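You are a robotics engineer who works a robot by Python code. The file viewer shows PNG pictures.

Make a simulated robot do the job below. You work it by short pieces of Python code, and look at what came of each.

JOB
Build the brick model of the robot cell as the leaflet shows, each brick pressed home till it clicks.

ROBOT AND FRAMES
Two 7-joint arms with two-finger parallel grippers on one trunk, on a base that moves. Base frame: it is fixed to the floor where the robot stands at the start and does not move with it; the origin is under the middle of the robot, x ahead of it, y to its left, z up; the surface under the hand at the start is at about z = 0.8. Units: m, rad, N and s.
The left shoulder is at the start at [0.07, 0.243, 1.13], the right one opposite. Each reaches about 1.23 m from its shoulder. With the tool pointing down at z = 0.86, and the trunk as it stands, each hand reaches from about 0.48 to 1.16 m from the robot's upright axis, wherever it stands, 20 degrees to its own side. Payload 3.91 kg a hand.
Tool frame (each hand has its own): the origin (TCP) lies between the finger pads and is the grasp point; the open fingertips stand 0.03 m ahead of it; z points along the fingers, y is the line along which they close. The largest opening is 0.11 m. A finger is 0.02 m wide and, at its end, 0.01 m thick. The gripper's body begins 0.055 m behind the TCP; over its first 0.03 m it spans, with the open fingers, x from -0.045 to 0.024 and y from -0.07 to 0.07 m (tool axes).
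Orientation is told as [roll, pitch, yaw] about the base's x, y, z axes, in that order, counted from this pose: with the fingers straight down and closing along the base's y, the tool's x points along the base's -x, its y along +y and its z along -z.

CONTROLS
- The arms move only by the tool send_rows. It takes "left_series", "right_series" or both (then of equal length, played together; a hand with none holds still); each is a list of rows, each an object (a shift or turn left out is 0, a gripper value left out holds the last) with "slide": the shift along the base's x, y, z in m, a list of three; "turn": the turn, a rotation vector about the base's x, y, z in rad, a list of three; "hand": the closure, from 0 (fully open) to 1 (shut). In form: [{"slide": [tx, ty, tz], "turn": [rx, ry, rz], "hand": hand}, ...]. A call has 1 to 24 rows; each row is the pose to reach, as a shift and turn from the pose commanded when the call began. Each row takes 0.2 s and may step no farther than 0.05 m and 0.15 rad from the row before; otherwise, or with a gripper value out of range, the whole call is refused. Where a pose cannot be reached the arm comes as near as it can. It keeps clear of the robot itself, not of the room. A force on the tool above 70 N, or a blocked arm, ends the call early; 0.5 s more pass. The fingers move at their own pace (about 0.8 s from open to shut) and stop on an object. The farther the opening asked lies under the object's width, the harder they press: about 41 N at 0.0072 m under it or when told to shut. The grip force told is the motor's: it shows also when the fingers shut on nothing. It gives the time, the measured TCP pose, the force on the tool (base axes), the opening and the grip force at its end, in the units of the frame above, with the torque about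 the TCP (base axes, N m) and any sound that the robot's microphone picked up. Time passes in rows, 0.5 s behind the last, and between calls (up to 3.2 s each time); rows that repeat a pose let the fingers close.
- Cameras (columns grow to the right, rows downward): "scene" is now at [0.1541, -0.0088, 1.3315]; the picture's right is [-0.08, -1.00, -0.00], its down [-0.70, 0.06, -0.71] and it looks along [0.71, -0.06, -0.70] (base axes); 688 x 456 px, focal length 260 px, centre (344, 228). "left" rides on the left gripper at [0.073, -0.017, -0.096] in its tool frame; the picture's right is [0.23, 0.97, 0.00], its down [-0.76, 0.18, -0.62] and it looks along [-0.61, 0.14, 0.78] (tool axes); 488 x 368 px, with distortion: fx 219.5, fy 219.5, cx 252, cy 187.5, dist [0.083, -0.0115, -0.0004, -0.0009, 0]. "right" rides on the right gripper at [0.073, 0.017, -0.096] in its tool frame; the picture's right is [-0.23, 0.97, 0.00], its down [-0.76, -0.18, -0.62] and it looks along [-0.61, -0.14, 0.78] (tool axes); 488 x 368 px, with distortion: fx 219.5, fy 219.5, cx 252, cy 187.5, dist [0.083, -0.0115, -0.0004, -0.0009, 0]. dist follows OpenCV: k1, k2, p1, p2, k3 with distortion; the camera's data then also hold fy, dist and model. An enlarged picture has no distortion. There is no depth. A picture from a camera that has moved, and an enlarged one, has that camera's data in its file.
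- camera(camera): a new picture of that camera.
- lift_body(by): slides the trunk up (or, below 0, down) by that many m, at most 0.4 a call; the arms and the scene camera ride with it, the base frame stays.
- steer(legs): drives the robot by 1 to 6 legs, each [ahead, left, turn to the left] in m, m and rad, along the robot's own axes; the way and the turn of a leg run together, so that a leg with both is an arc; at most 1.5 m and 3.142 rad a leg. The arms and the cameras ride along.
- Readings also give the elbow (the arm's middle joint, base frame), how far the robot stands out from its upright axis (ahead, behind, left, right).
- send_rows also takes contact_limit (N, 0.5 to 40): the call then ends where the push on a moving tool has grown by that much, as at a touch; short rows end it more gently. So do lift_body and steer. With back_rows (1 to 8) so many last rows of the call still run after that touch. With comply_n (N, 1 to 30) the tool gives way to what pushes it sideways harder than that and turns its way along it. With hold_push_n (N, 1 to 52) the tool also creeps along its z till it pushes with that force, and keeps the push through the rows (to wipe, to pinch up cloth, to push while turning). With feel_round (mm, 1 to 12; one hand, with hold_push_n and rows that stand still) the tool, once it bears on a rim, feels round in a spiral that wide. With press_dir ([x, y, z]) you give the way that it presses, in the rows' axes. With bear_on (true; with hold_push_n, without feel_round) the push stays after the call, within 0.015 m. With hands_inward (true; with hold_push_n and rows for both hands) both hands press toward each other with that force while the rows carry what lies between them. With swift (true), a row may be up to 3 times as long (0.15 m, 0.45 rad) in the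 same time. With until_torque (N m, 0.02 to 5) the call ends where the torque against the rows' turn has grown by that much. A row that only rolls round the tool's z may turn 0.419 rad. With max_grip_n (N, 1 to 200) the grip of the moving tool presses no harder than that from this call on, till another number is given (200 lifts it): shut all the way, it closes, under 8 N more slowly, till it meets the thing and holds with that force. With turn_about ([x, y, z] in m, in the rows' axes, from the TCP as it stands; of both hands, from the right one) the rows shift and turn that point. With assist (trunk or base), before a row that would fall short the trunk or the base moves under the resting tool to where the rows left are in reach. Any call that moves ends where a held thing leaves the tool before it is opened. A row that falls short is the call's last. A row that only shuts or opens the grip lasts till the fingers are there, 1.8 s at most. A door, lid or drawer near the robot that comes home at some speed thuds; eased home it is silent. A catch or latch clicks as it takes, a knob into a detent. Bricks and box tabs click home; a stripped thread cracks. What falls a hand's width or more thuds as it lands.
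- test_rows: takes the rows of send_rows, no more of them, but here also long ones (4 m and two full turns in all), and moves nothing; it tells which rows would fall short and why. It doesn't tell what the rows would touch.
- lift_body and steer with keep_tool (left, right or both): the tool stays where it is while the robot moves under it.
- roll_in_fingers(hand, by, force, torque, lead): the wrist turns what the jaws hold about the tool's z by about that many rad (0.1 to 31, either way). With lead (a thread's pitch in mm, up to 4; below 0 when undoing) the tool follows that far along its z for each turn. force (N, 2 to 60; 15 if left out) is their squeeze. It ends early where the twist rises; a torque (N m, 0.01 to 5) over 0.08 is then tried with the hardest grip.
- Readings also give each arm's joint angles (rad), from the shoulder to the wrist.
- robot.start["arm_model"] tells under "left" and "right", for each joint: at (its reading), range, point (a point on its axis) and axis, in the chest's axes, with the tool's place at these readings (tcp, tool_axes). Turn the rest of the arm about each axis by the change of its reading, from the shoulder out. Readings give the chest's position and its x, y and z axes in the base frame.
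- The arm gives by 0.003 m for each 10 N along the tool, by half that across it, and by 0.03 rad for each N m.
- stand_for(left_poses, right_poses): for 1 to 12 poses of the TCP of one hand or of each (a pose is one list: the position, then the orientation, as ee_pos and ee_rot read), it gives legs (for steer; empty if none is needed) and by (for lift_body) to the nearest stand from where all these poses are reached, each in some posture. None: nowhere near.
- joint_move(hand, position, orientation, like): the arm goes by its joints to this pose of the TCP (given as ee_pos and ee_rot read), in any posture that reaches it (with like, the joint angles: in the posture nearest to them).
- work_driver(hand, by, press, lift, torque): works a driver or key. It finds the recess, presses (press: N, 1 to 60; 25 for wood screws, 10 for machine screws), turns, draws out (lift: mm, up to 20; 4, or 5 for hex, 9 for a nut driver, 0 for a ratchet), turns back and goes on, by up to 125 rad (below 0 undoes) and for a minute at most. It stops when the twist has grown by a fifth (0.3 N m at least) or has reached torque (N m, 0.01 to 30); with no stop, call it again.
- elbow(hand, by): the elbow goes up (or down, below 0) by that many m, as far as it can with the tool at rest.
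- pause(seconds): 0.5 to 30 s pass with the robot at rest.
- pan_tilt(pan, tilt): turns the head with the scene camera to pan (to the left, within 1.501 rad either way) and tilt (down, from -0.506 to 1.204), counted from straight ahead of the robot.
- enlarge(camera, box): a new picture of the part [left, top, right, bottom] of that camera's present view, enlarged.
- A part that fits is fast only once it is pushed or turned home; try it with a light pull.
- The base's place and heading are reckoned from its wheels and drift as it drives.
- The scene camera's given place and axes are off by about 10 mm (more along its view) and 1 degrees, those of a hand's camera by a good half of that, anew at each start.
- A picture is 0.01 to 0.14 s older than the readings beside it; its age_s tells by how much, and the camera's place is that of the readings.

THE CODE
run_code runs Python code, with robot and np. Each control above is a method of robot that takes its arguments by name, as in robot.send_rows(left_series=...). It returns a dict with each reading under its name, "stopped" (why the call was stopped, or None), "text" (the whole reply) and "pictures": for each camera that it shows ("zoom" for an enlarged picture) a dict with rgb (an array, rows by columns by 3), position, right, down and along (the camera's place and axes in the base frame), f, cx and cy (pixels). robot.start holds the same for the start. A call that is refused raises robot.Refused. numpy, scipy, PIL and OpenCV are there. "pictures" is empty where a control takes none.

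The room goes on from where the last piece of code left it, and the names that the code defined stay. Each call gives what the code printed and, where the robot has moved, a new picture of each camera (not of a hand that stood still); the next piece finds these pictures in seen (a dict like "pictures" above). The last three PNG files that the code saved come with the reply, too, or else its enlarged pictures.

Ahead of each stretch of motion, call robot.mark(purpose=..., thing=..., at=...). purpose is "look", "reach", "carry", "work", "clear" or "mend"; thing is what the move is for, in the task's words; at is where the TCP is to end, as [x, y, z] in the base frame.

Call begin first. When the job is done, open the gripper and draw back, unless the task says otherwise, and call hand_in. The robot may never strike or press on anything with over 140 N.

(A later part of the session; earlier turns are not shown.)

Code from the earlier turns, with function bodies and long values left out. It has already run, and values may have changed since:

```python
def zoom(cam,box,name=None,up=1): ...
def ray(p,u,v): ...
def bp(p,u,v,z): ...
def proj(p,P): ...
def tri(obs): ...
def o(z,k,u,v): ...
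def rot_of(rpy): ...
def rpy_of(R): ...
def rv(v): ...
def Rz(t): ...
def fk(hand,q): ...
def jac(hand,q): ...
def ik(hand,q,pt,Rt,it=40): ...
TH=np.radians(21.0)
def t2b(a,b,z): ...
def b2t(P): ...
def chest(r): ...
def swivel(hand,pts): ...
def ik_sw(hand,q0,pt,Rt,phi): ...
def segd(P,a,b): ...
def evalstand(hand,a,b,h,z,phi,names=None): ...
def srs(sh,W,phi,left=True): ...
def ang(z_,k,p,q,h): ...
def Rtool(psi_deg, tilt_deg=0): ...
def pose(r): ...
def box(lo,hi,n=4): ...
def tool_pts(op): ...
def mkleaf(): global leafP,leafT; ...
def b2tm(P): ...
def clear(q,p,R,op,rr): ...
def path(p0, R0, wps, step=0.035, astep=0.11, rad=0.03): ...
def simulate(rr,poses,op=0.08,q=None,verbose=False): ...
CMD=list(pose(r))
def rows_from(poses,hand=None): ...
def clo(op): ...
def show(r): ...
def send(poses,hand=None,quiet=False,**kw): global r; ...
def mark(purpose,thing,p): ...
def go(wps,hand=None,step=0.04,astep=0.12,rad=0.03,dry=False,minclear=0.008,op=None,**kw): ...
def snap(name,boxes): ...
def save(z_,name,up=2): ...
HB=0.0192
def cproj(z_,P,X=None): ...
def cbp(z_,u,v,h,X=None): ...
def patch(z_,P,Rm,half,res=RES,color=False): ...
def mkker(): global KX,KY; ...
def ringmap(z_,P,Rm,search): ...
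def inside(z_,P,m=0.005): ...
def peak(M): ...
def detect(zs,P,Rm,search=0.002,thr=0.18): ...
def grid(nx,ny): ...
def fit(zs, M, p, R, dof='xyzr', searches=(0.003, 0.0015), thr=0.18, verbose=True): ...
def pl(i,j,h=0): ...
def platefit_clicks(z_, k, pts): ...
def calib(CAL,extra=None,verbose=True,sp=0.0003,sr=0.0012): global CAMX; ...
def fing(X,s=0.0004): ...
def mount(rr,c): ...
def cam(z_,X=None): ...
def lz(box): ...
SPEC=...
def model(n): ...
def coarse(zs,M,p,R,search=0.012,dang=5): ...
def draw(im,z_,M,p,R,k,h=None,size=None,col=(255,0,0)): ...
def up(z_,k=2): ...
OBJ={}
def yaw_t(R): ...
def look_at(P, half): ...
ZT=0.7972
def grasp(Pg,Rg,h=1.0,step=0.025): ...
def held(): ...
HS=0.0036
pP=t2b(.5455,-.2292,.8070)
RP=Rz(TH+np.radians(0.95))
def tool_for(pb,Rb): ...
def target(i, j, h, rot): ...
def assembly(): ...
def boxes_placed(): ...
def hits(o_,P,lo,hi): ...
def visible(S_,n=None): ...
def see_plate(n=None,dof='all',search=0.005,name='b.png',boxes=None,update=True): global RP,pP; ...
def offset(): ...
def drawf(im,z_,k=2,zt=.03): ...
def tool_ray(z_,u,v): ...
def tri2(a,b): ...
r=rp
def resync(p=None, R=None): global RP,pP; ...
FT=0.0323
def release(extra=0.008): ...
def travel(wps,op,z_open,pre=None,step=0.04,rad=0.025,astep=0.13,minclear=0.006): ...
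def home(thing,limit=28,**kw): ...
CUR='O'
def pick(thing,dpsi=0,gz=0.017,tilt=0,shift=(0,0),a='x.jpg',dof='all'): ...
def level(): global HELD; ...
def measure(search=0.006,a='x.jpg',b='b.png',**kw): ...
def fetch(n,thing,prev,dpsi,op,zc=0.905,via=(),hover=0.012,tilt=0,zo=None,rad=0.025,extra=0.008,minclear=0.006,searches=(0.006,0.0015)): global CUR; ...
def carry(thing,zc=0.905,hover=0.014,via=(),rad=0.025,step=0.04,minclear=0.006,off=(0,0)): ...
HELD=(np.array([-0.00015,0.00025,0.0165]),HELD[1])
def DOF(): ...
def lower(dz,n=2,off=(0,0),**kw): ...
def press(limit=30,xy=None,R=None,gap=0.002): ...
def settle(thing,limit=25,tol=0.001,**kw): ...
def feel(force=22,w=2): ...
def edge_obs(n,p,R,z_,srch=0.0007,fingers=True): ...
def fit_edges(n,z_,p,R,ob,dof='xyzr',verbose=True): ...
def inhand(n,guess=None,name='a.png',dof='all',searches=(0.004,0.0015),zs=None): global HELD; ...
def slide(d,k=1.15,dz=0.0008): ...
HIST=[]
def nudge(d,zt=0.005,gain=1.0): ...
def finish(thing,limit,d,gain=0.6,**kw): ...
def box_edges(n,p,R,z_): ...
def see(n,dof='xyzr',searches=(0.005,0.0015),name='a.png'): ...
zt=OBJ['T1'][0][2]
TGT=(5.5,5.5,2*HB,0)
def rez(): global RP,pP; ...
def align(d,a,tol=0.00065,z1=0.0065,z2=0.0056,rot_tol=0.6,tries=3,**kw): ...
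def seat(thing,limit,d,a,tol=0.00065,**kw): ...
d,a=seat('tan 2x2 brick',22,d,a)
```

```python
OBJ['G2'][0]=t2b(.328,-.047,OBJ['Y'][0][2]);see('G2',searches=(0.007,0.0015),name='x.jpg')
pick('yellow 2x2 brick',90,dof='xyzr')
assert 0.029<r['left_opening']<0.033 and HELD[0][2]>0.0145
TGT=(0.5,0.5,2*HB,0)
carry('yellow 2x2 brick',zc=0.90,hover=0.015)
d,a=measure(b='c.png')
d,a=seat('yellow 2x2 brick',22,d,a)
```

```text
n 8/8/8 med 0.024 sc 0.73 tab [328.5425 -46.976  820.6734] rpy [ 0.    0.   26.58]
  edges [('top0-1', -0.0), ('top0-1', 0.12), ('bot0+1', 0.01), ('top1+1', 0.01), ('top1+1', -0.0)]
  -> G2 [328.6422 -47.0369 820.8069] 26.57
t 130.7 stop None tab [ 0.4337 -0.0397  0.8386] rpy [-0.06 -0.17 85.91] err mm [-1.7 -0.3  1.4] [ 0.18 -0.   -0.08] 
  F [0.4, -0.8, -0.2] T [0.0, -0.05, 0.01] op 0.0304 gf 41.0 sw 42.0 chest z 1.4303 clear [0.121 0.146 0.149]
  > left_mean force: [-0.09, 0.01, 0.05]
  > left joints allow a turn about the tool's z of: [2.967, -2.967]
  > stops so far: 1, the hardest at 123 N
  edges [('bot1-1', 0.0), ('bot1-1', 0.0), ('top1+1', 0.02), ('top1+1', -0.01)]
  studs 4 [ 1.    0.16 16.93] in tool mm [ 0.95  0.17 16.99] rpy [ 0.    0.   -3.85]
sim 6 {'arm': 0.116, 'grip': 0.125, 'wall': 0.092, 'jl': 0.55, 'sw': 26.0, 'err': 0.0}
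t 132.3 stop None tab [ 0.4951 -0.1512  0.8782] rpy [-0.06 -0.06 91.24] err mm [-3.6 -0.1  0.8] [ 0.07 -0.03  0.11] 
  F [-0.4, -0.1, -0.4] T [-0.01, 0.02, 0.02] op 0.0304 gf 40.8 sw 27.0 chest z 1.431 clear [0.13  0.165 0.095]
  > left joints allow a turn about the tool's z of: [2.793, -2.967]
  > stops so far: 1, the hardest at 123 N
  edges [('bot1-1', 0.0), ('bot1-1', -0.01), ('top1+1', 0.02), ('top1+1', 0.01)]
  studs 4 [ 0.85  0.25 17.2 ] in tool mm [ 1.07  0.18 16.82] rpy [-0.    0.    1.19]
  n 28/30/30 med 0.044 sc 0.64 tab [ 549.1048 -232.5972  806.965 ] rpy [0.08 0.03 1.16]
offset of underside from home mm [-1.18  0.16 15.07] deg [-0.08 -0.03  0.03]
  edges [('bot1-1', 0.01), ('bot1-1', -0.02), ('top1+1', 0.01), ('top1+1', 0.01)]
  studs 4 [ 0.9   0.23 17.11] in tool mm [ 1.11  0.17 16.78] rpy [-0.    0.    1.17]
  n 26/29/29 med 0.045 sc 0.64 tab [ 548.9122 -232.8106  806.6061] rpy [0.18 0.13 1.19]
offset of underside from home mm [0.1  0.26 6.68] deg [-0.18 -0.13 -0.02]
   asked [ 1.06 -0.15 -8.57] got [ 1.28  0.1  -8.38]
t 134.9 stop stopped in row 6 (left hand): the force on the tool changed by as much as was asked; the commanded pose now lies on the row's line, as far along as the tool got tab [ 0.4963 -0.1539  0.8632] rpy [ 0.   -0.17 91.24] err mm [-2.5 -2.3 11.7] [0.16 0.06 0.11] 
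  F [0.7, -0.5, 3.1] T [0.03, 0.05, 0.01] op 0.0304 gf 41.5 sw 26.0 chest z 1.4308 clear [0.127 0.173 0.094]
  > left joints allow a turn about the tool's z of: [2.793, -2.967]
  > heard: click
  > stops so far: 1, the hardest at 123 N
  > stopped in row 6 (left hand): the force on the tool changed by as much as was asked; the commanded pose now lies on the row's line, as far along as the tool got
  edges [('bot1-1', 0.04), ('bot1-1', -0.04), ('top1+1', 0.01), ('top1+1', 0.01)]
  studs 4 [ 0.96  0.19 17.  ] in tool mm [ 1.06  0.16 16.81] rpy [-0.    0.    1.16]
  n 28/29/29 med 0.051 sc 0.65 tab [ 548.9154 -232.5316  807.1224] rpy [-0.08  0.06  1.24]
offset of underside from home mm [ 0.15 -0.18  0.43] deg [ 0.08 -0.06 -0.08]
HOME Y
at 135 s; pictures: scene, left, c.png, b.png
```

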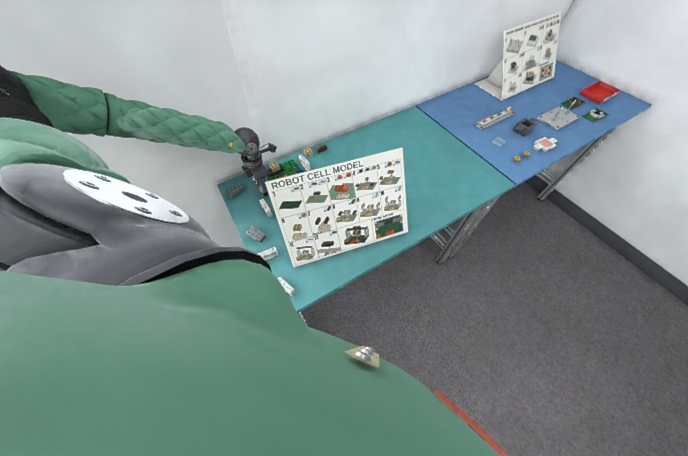

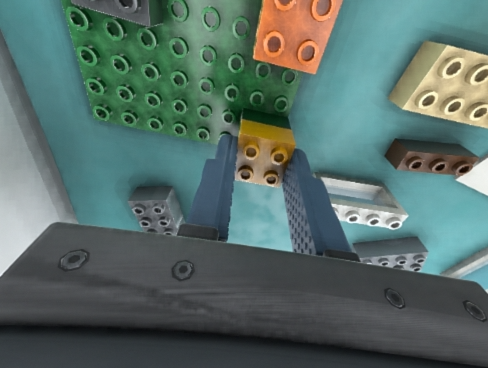

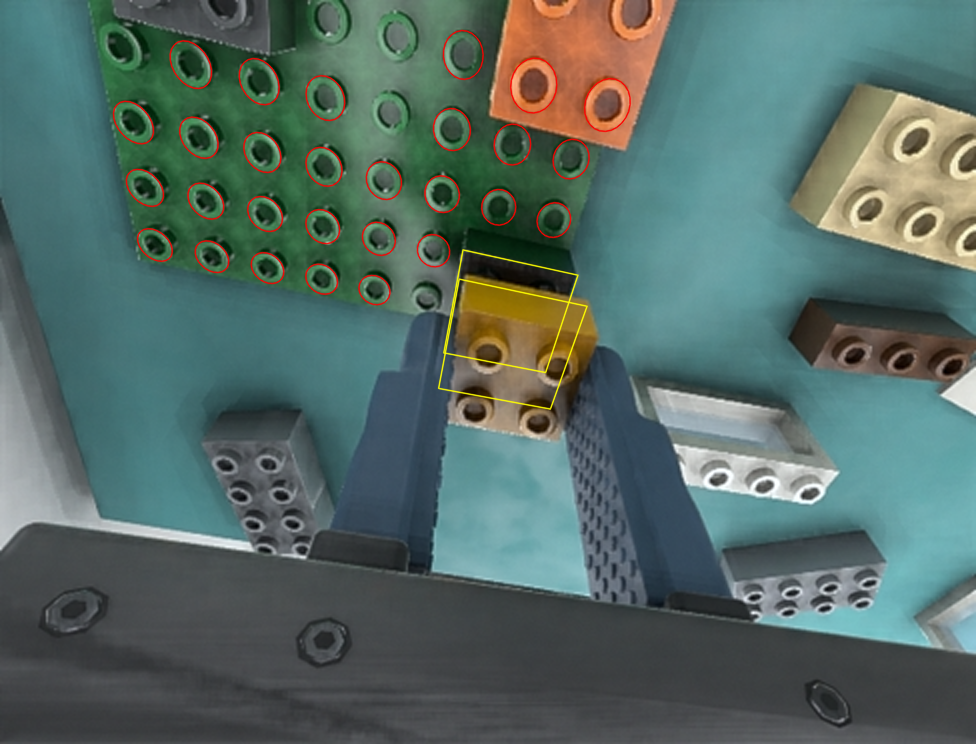

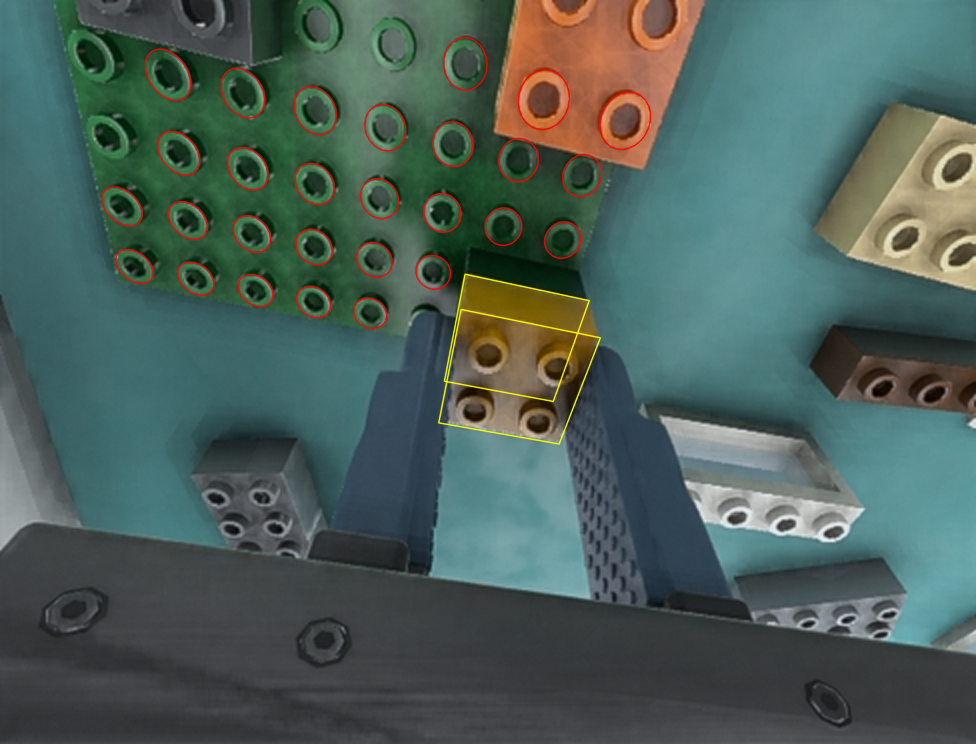

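```python
for n in('T4','B1','W1'):
    OBJ[n][0]=OBJ[n][0]+Rz(TH)@[.003,.002,0];see(n,searches=(0.007,0.0015),dof='xyr',name='x.jpg')
fetch('T4','tan 2x4 brick','yellow 2x2 brick',90,0.076,zc=0.90)
```

```text
n 5/5/8 med 0.026 sc 0.77 tab [ 391.3809 -209.2017  819.9581] rpy [ 0.    0.   -0.02]
  edges [('bot0+1', -0.06), ('bot0+1', -0.06), ('top1+1', 0.01), ('top1+1', 0.01)]
  -> T4 [ 391.432  -209.2098  819.9581] -0.02
  n 3/3/3 med 0.057 sc 0.64 tab [ 375.6421 -164.7981  819.9581] rpy [0.   0.   6.93]
  edges [('bot0+1', 0.02), ('bot0+1', -0.03), ('bot1-1', 0.03), ('bot1-1', -0.01), ('top1+1', -0.07), ('top1+1', -0.06)]
  -> B1 [ 375.7118 -164.8854  819.9581] 6.78
  n 3/3/4 med 0.013 sc 0.79 tab [ 413.17   -121.341   839.1581] rpy [0.   0.   2.18]
  edges [('top0-1', 0.07), ('bot1-1', -0.05), ('bot1-1', -0.03), ('top1+1', 0.0), ('top1+1', 0.02)]
  -> W1 [ 413.1491 -121.4048  839.1581] 2.05
sim 6 {'arm': 0.036, 'grip': 0.079, 'wall': 0.091, 'jl': 0.58, 'sw': 20.0, 'err': 0.0}
t 137.3 stop None tab [ 0.3877 -0.209   0.863 ] rpy [ 0.06 -0.06 90.27] err mm [-3.5 -1.2 -1.3] [0.03 0.07 0.29] 
  F [-0.6, -0.4, 0.3] T [0.03, 0.01, 0.0] op 0.0762 gf 0.1 sw 19.0 chest z 1.431 clear [0.032 0.084 0.144]
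  > left joints allow a turn about the tool's z of: [3.142, -2.793]
  > stops so far: 1, the hardest at 123 N
  n 8/8/8 med 0.023 sc 0.76 tab [ 392.425  -210.7943  821.1199] rpy [ 0.    0.   -0.35]
  edges [('top0-1', 0.06), ('top0-1', 0.01), ('top0+1', -0.0), ('top0+1', -0.0), ('bot1-1', -0.0), ('bot1-1', 0.05), ('top1+1', 0.01), ('top1+1', 0.01)]
  -> T4 [ 392.4312 -210.8645  821.3118] -0.33
at 137 s; pictures: scene, left, a.png
```

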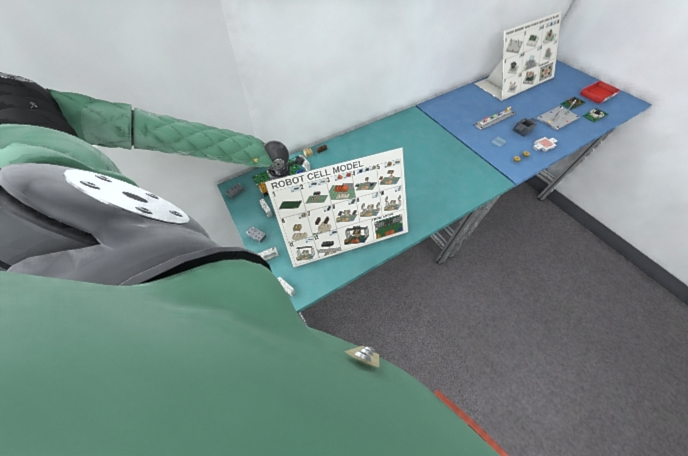

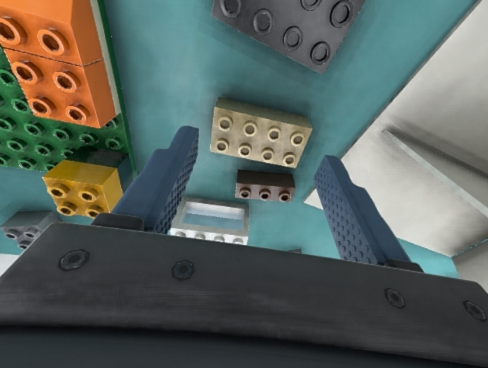

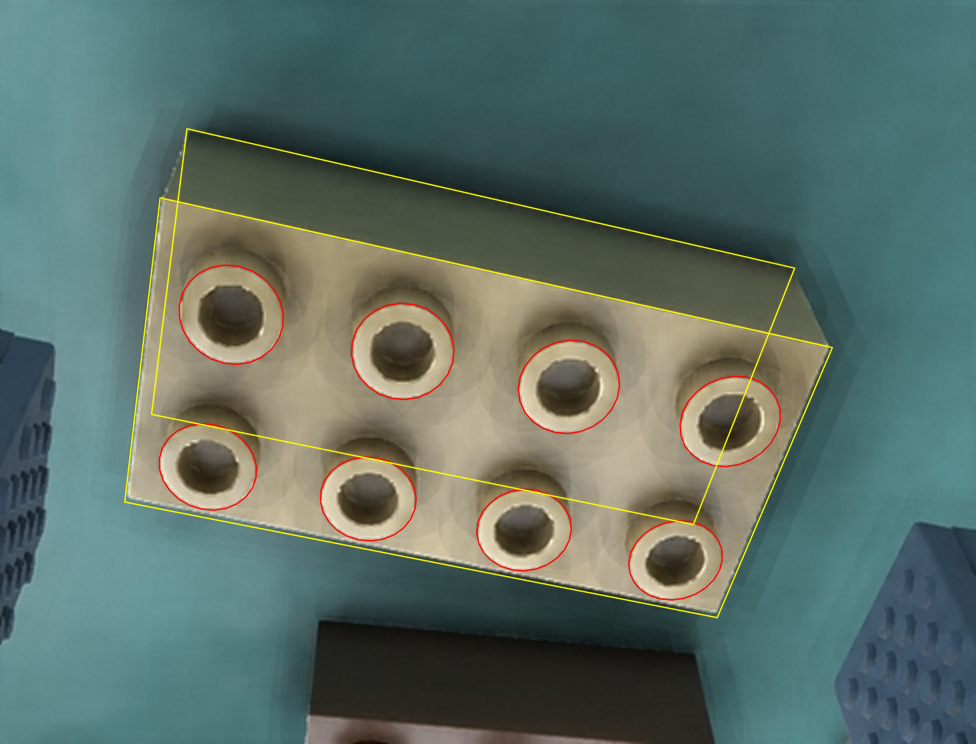

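```python
pick('tan 2x4 brick',90,gz=0.016)
assert 0.060<r['left_opening']<0.065
TGT=(5.5,5.5,3*HB,-90)
carry('tan 2x4 brick',zc=0.905,hover=0.015,via=[(t2b(.45,-.215,.915),Rtool(65))])
d,a=measure(a='a.png')
```

```text
t 139.4 stop None tab [ 0.3893 -0.2127  0.8383] rpy [ 0.11 -0.23 89.75] err mm [-2.5 -3.   1. ] [0.17 0.19 0.08] 
  F [-0.9, 0.8, 2.4] T [-0.02, -0.05, 0.02] op 0.0621 gf 40.8 sw 19.0 chest z 1.4303 clear [0.028 0.098 0.145]
  > left_mean force: [-0.26, 0.15, 0.86]
  > left joints allow a turn about the tool's z of: [3.142, -2.793]
  > stops so far: 1, the hardest at 123 N
  edges [('bot1-1', -0.04), ('bot1-1', -0.01), ('top1+1', 0.04), ('top1+1', 0.0)]
  studs 8 [-1.14  0.25 17.22] in tool mm [-0.98  0.21 16.98] rpy [-0.1   0.04 -0.08]
sim 15 {'arm': 0.035, 'grip': 0.074, 'wall': 0.015, 'jl': 0.57, 'sw': 15.0, 'err': 0.0}
t 143.0 stop None tab [ 0.5769 -0.233   0.8973] rpy [ 0.23 -0.17  1.06] err mm [-2.4 -2.   0.7] [0.28 0.04 0.06] 
  F [-0.5, 0.2, 0.2] T [0.01, 0.02, -0.03] op 0.0621 gf 41.3 sw 15.0 chest z 1.432 clear [0.179 0.207 0.02 ]
  > left joints allow a turn about the tool's z of: [1.047, -4.712]
  > stops so far: 1, the hardest at 123 N
  edges [('bot1-1', -0.04), ('bot1-1', -0.01), ('top1+1', 0.06), ('top1+1', 0.02)]
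  studs 8 [-0.91  0.26 17.07] in tool mm [-0.78  0.22 16.86] rpy [  0.22  -0.34 -88.97]
  n 52/54/54 med 0.073 sc 0.71 tab [ 549.5826 -233.1955  808.1501] rpy [-0.26  0.14  1.17]
offset of underside from home mm [-0.89  0.37 14.05] deg [-0.09 -0.35 -0.13]
at 143 s; pictures: scene, left, a.png, b.png
```

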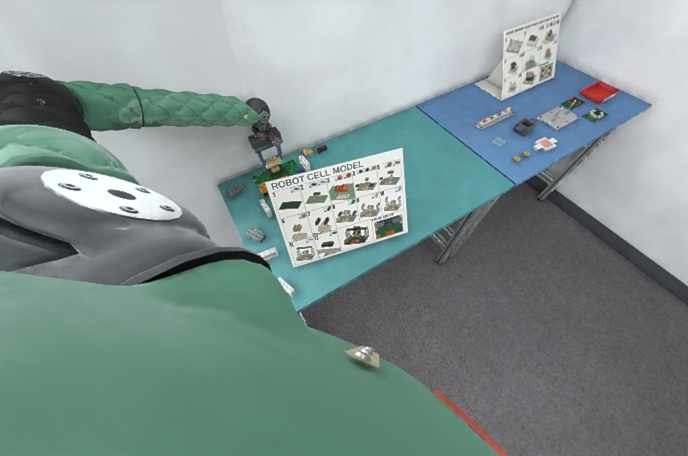

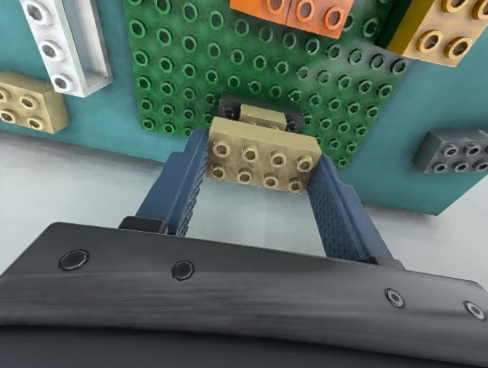

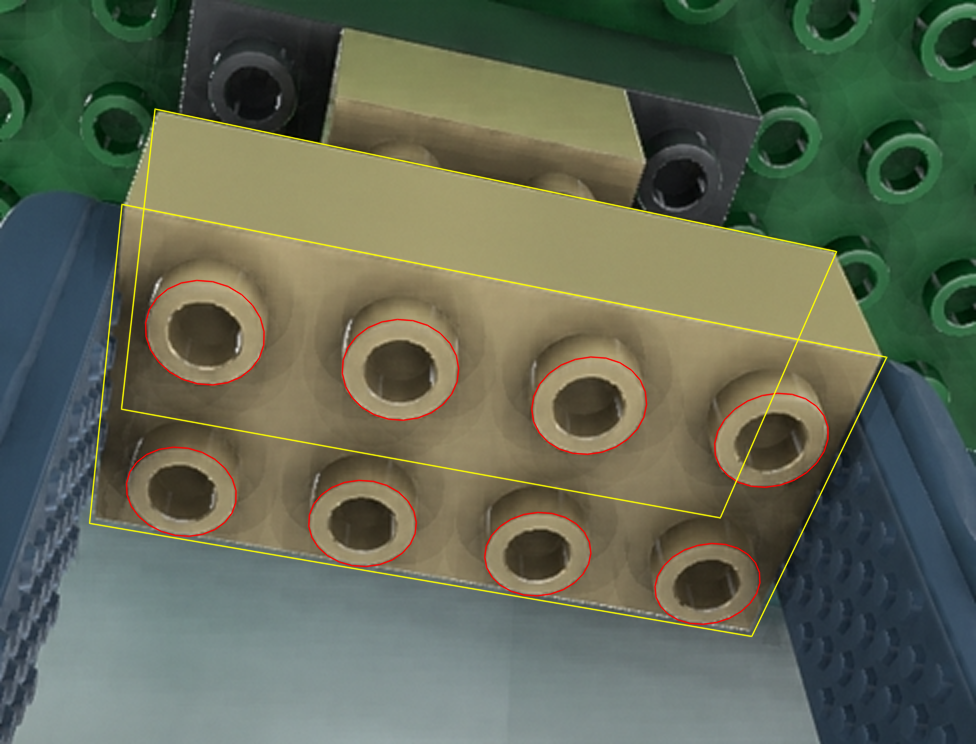

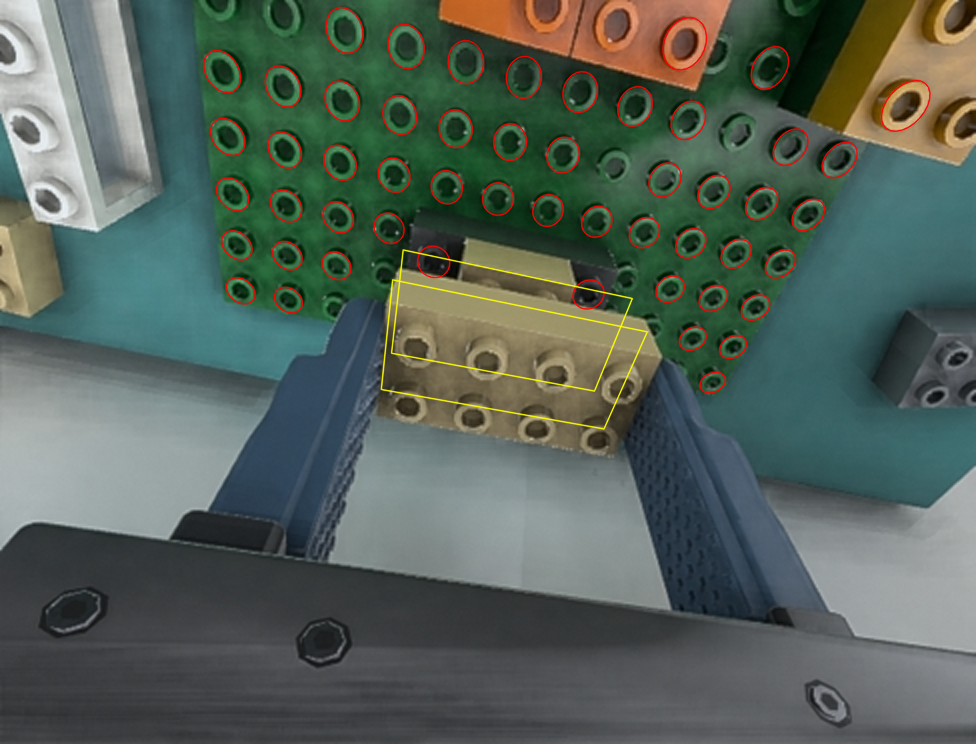

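```python
d,a=seat('tan 2x4 brick',22,d,a)
```

```text
edges [('bot1-1', -0.04), ('bot1-1', -0.02), ('top1+1', 0.08), ('top1+1', 0.03)]
  studs 8 [-0.93  0.26 17.09] in tool mm [-0.73  0.22 16.78] rpy [  0.24  -0.45 -89.04]
  n 49/51/51 med 0.064 sc 0.71 tab [ 549.9383 -233.195   808.1088] rpy [-0.22  0.11  1.1 ]
offset of underside from home mm [-0.46  0.05  6.61] deg [-0.22 -0.34 -0.15]
   asked [ 0.8  -0.34 -7.55] got [ 0.42 -0.32 -7.44]
t 145.9 stop stopped in row 6 (left hand): the force on the tool changed by as much as was asked; the commanded pose now lies on the row's line, as far along as the tool got tab [ 0.58   -0.2337  0.8835] rpy [0.   0.   1.12] err mm [-0.5 -1.5 11.7] [-0.    0.11  0.12] 
  F [0.5, 0.0, 2.1] T [0.03, 0.02, 0.0] op 0.0621 gf 41.1 sw 15.0 chest z 1.4318 clear [0.177 0.214 0.017]
  > left joints allow a turn about the tool's z of: [1.047, -4.712]
  > heard: click
  > stops so far: 1, the hardest at 123 N
  > stopped in row 6 (left hand): the force on the tool changed by as much as was asked; the commanded pose now lies on the row's line, as far along as the tool got
  edges [('bot1-1', -0.03), ('bot1-1', 0.01), ('top1+1', 0.04), ('top1+1', 0.0)]
  studs 8 [-0.95  0.27 17.11] in tool mm [-0.88  0.25 17.  ] rpy [  0.33  -0.23 -88.92]
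  n 50/51/51 med 0.051 sc 0.71 tab [ 549.8752 -232.8367  808.2947] rpy [-0.05 -0.11  1.15]
offset of underside from home mm [ 0.2  -0.11  0.04] deg [-0.18 -0.22 -0.07]
HOME T4
at 146 s; pictures: scene, left, b.png
```

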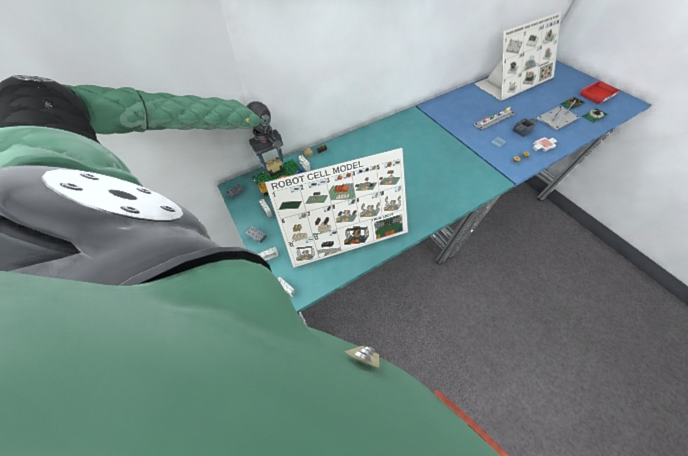

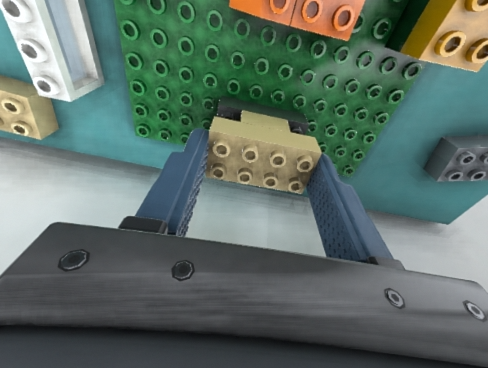

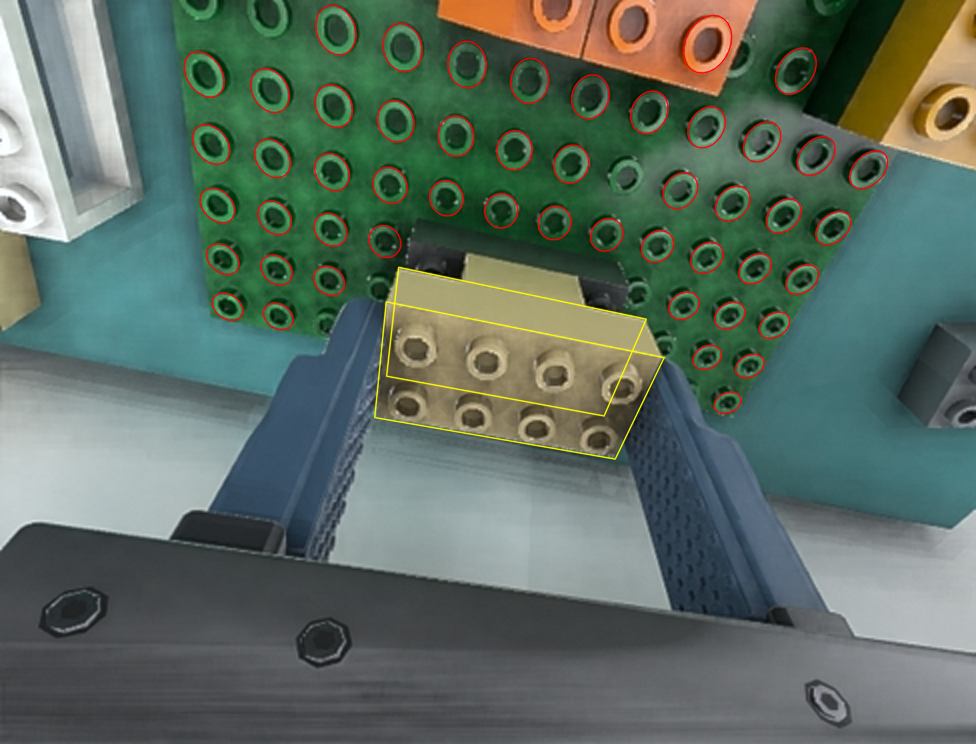

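```python
OBJ['T2'][0]+=Rz(TH)@[.001,-.001,0];OBJ['B2'][0]+=Rz(TH)@[.001,-.001,0]
fetch('T2','tan 2x2 brick','tan 2x4 brick',0,0.042,zc=0.925,tilt=12,via=[(t2b(.578,-.31,.925),Rtool(-2,9))])
see('B2',name='b.png');
```

```text
sim 8 {'arm': 0.124, 'grip': 0.206, 'wall': 0.005, 'jl': 0.79, 'sw': 0.0, 'err': 0.0}
Traceback (most recent call last):
  File "code81", line 3, in <module>
    fetch('T2','tan 2x2 brick','tan 2x4 brick',0,0.042,zc=0.925,tilt=12,via=[(t2b(.578,-.31,.925),Rtool(-2,9))])
    ~~~~~^^^^^^^^^^^^^^^^^^^^^^^^^^^^^^^^^^^^^^^^^^^^^^^^^^^^^^^^^^^^^^^^^^^^^^^^^^^^^^^^^^^^^^^^^^^^^^^^^^^^^^^
  File "code57", line 11, in fetch
    travel([(np.r_[CMD[0][:2],max(zc,CMD[0][2]+.035)],CMD[1])]+list(via)+[(np.r_[Ph[:2],max(zc,Ph[2]+.02)],Rg),(Ph,Rg)],op,zo,rad=rad,minclear=minclear)
    ~~~~~~^^^^^^^^^^^^^^^^^^^^^^^^^^^^^^^^^^^^^^^^^^^^^^^^^^^^^^^^^^^^^^^^^^^^^^^^^^^^^^^^^^^^^^^^^^^^^^^^^^^^^^^^^^^^^^^^^^^^^^^^^^^^^^^^^^^^^^^^^^^^^^
  File "code44", line 13, in travel
    assert min(o_['arm'],o_['grip'],o_['wall'])>=minclear,'too close'
           ^^^^^^^^^^^^^^^^^^^^^^^^^^^^^^^^^^^^^^^^^^^^^^
AssertionError: too close
at 147 s; pictures: scene, left
```

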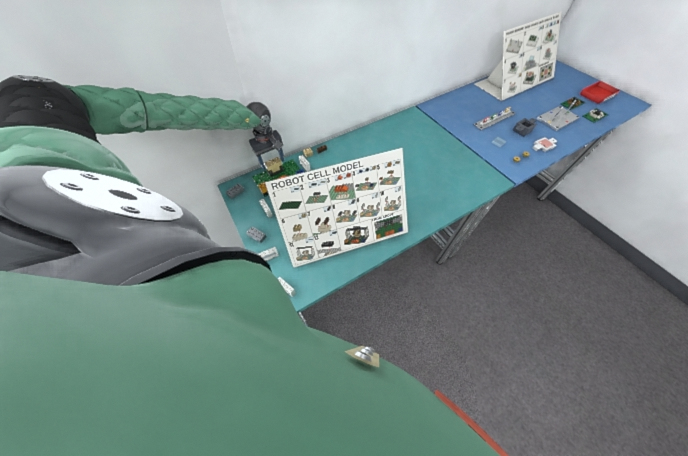

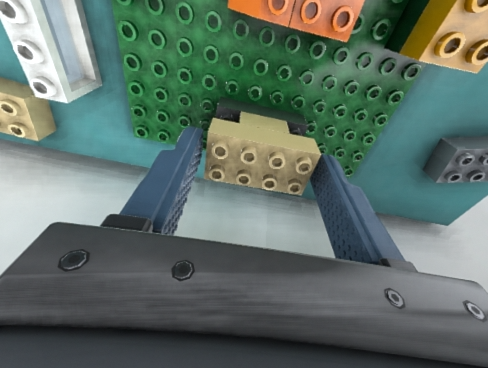

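```python
def fetch(n,thing,prev,dpsi,op,zc=0.905,via=(),hover=0.012,tilt=0,zo=None,rad=0.025,extra=0.008,minclear=0.006,searches=(0.006,0.0015),dry=False):
    global CUR
    p,R=OBJ[n];p=np.r_[p[:2],ZT+SPEC[n][2]+HS]
    Rg=Rtool(yaw_t(R)+dpsi,tilt);Ph=p+[0,0,hover]-Rg@[0,0,FT]
    wps=lambda:[(np.r_[CMD[0][:2],max(zc,CMD[0][2]+.035)],CMD[1])]+list(via)+[(np.r_[Ph[:2],max(zc,Ph[2]+.02)],Rg),(Ph,Rg)]
    pp=path(*CMD,wps(),step=.04,astep=.13,rad=rad);pp+=path(*pp[-1],[(Ph-[0,0,hover+.016],Rg)])
    q,o_=simulate(r,pp,op=max(op,r['left_opening']+extra),verbose=dry)
    if dry: return
    assert min(o_['arm'],o_['grip'],o_['wall'])>=minclear,o_
    if prev:
        mark('clear',prev,CMD[0]+[0,0,.04])
        ps,hs=release(extra); send(ps,hs,quiet=True)
        assert not r['stopped']
    CUR=n;OBJ[n][0]=p
    mark('reach',thing,Ph-[0,0,hover+.015])
    zo=CMD[0][2]+0.022 if zo is None else zo
    travel(wps(),op,zo,rad=rad,minclear=minclear-.002)
    see(n,searches=searches)
fetch('T2','tan 2x2 brick',None,0,0.042,zc=0.925,tilt=14,via=[(t2b(.578,-.31,.925),Rtool(-2,11))])
see('B2',name='b.png');
```

```text
sim 8 {'arm': 0.122, 'grip': 0.203, 'wall': 0.008, 'jl': 0.75, 'sw': 0.0, 'err': 0.0}
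t 149.2 stop stopped in row 8 (left hand): the force on the tool passed its limit at 97 N (the readings are from after the stop); the commanded pose is now the measured one tab [ 0.6054 -0.4067  0.9091] rpy [  0.34 -14.5   -3.07] err mm [ 0.2 -1.9 45.8] [ 0.47 -0.37  0.95] 
  F [0.4, -0.7, 4.7] T [-0.06, 0.01, 0.03] op 0.0617 gf 40.7 sw -1.0 chest z 1.4322 clear [0.138 0.249 0.01 ]
  > left joints allow a turn about the tool's z of: [1.222, -5.236]
  > heard: pop, pop
  > stops so far: 2, the hardest at 123 N
  > stopped in row 8 (left hand): the force on the tool passed its limit at 97 N (the readings are from after the stop); the commanded pose is now the measured one
too few 0
  edges [('bot0-1', 0.0), ('top0+1', -0.0)]
  -> T2 [ 612.7524 -402.5129  820.5931] -1.08
  n 1/3/3 med 0.608 sc 0.23 tab [ 601.5699 -474.4951  820.5641] rpy [ 0.    0.   93.23]
  edges [('bot0+1', 0.01), ('bot1+1', 0.04), ('bot1+1', -0.01)]
  -> B2 [ 602.0833 -475.0552  819.6532] 93.5
at 149 s; hardest force stop 97 N; pictures: scene, left, a.png, b.png
```

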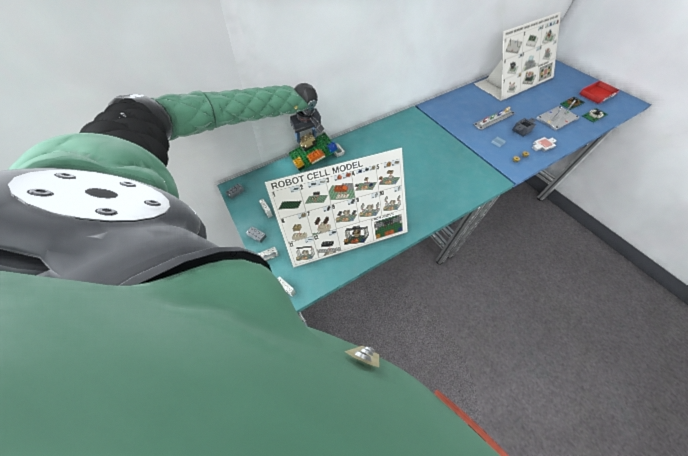

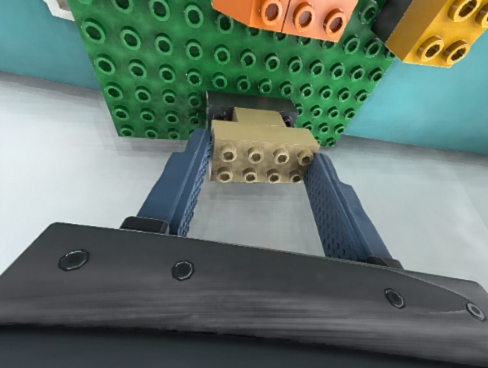

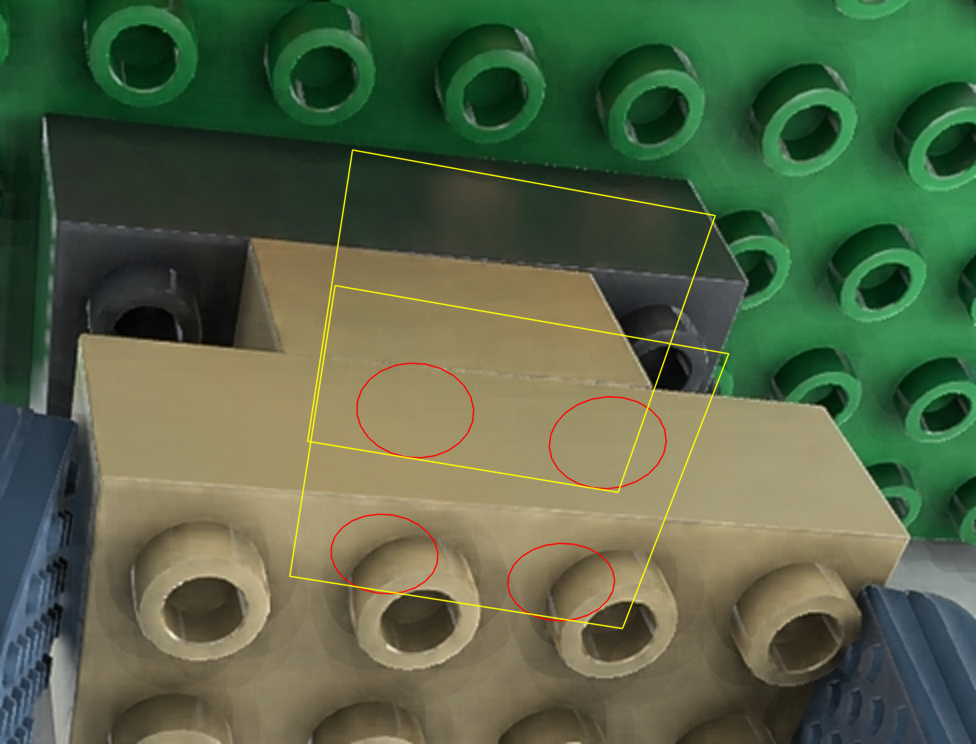

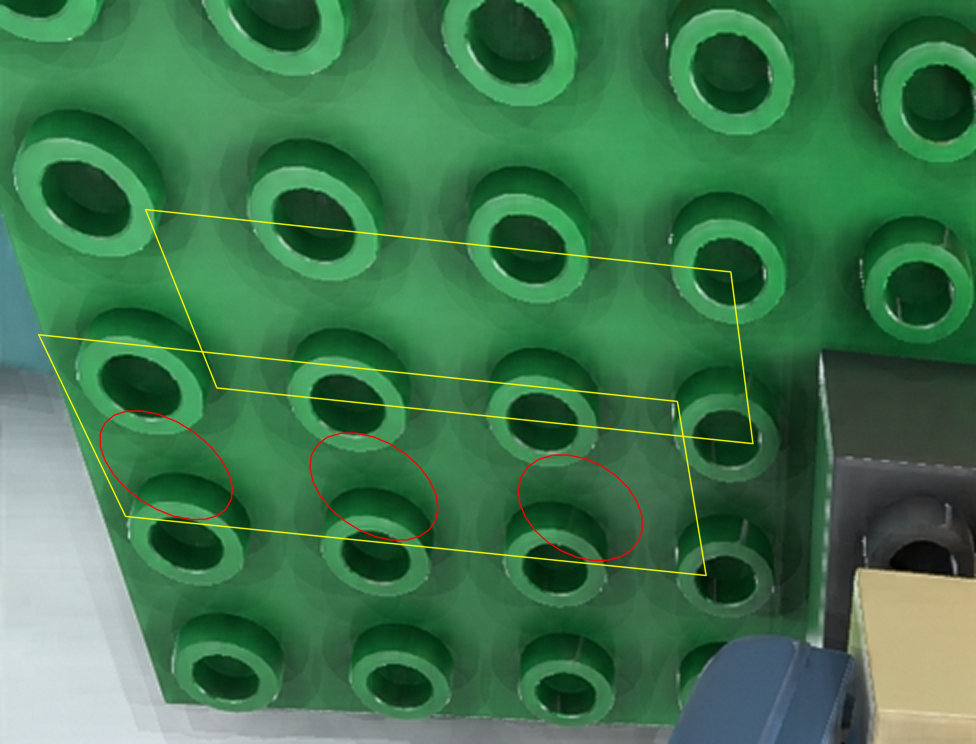

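```python
print(r['text'])
zS=zoom('scene',[270,110,380,183],'a.png',2)
CMD[0],CMD[1]=pose(r)
z1=lz([0,0,250,190]);z2=lz([230,0,488,196]);save(z1,'b.png',2.5);save(z2,'c.png',2.5)
```

```text
time: 149.2
left_ee_pos: [1.0729, -0.1477, 0.9091]
left_ee_rot: [0.006, -0.253, 0.313]
left_force: [0.4, -0.7, 4.7]
left_torque: [-0.06, 0.01, 0.03]
left_opening: 0.0617
left_grasp_force: 40.7
left_joint angles: [0.792, 1.101, -1.089, 1.342, -2.107, 1.215, -1.766]
left_elbow: [0.7287, 0.2144, 1.2539]
right_ee_pos: [0.2497, -0.8056, 1.3746]
right_ee_rot: [0.001, 0.001, -0.779]
right_force: [-0.8, -0.4, 0.7]
right_torque: [0.01, -0.01, 0.01]
right_opening: 0.1102
right_grasp_force: 0.1
right_joint angles: [1.23, 1.054, -0.866, 2.059, -1.534, 2.004, -2.189]
right_elbow: [-0.206, -0.8399, 1.358]
left joints allow a turn about the tool's z of: [1.222, -5.236]
trunk travel left (down, up): [-0.88, 0.06]
robot x, y, heading: [0.0291, -0.093, -0.783]
stands out: [0.832, 0.27, 0.796, 0.796]
chest position: [0.0387, -0.1014, 1.4322]
chest axes: [[0.7113, -0.7029, -0.0068], [0.7029, 0.7113, 0.0002], [0.0047, -0.0049, 1.0]]
head pan, tilt: [0.6, 1.0]
heard: pop, pop
stops so far: 2, the hardest at 123 N
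stopped in row 8 (left hand): the force on the tool passed its limit at 97 N (the readings are from after the stop); the commanded pose is now the measured one
at 149 s; pictures: a.png, b.png, c.png
```

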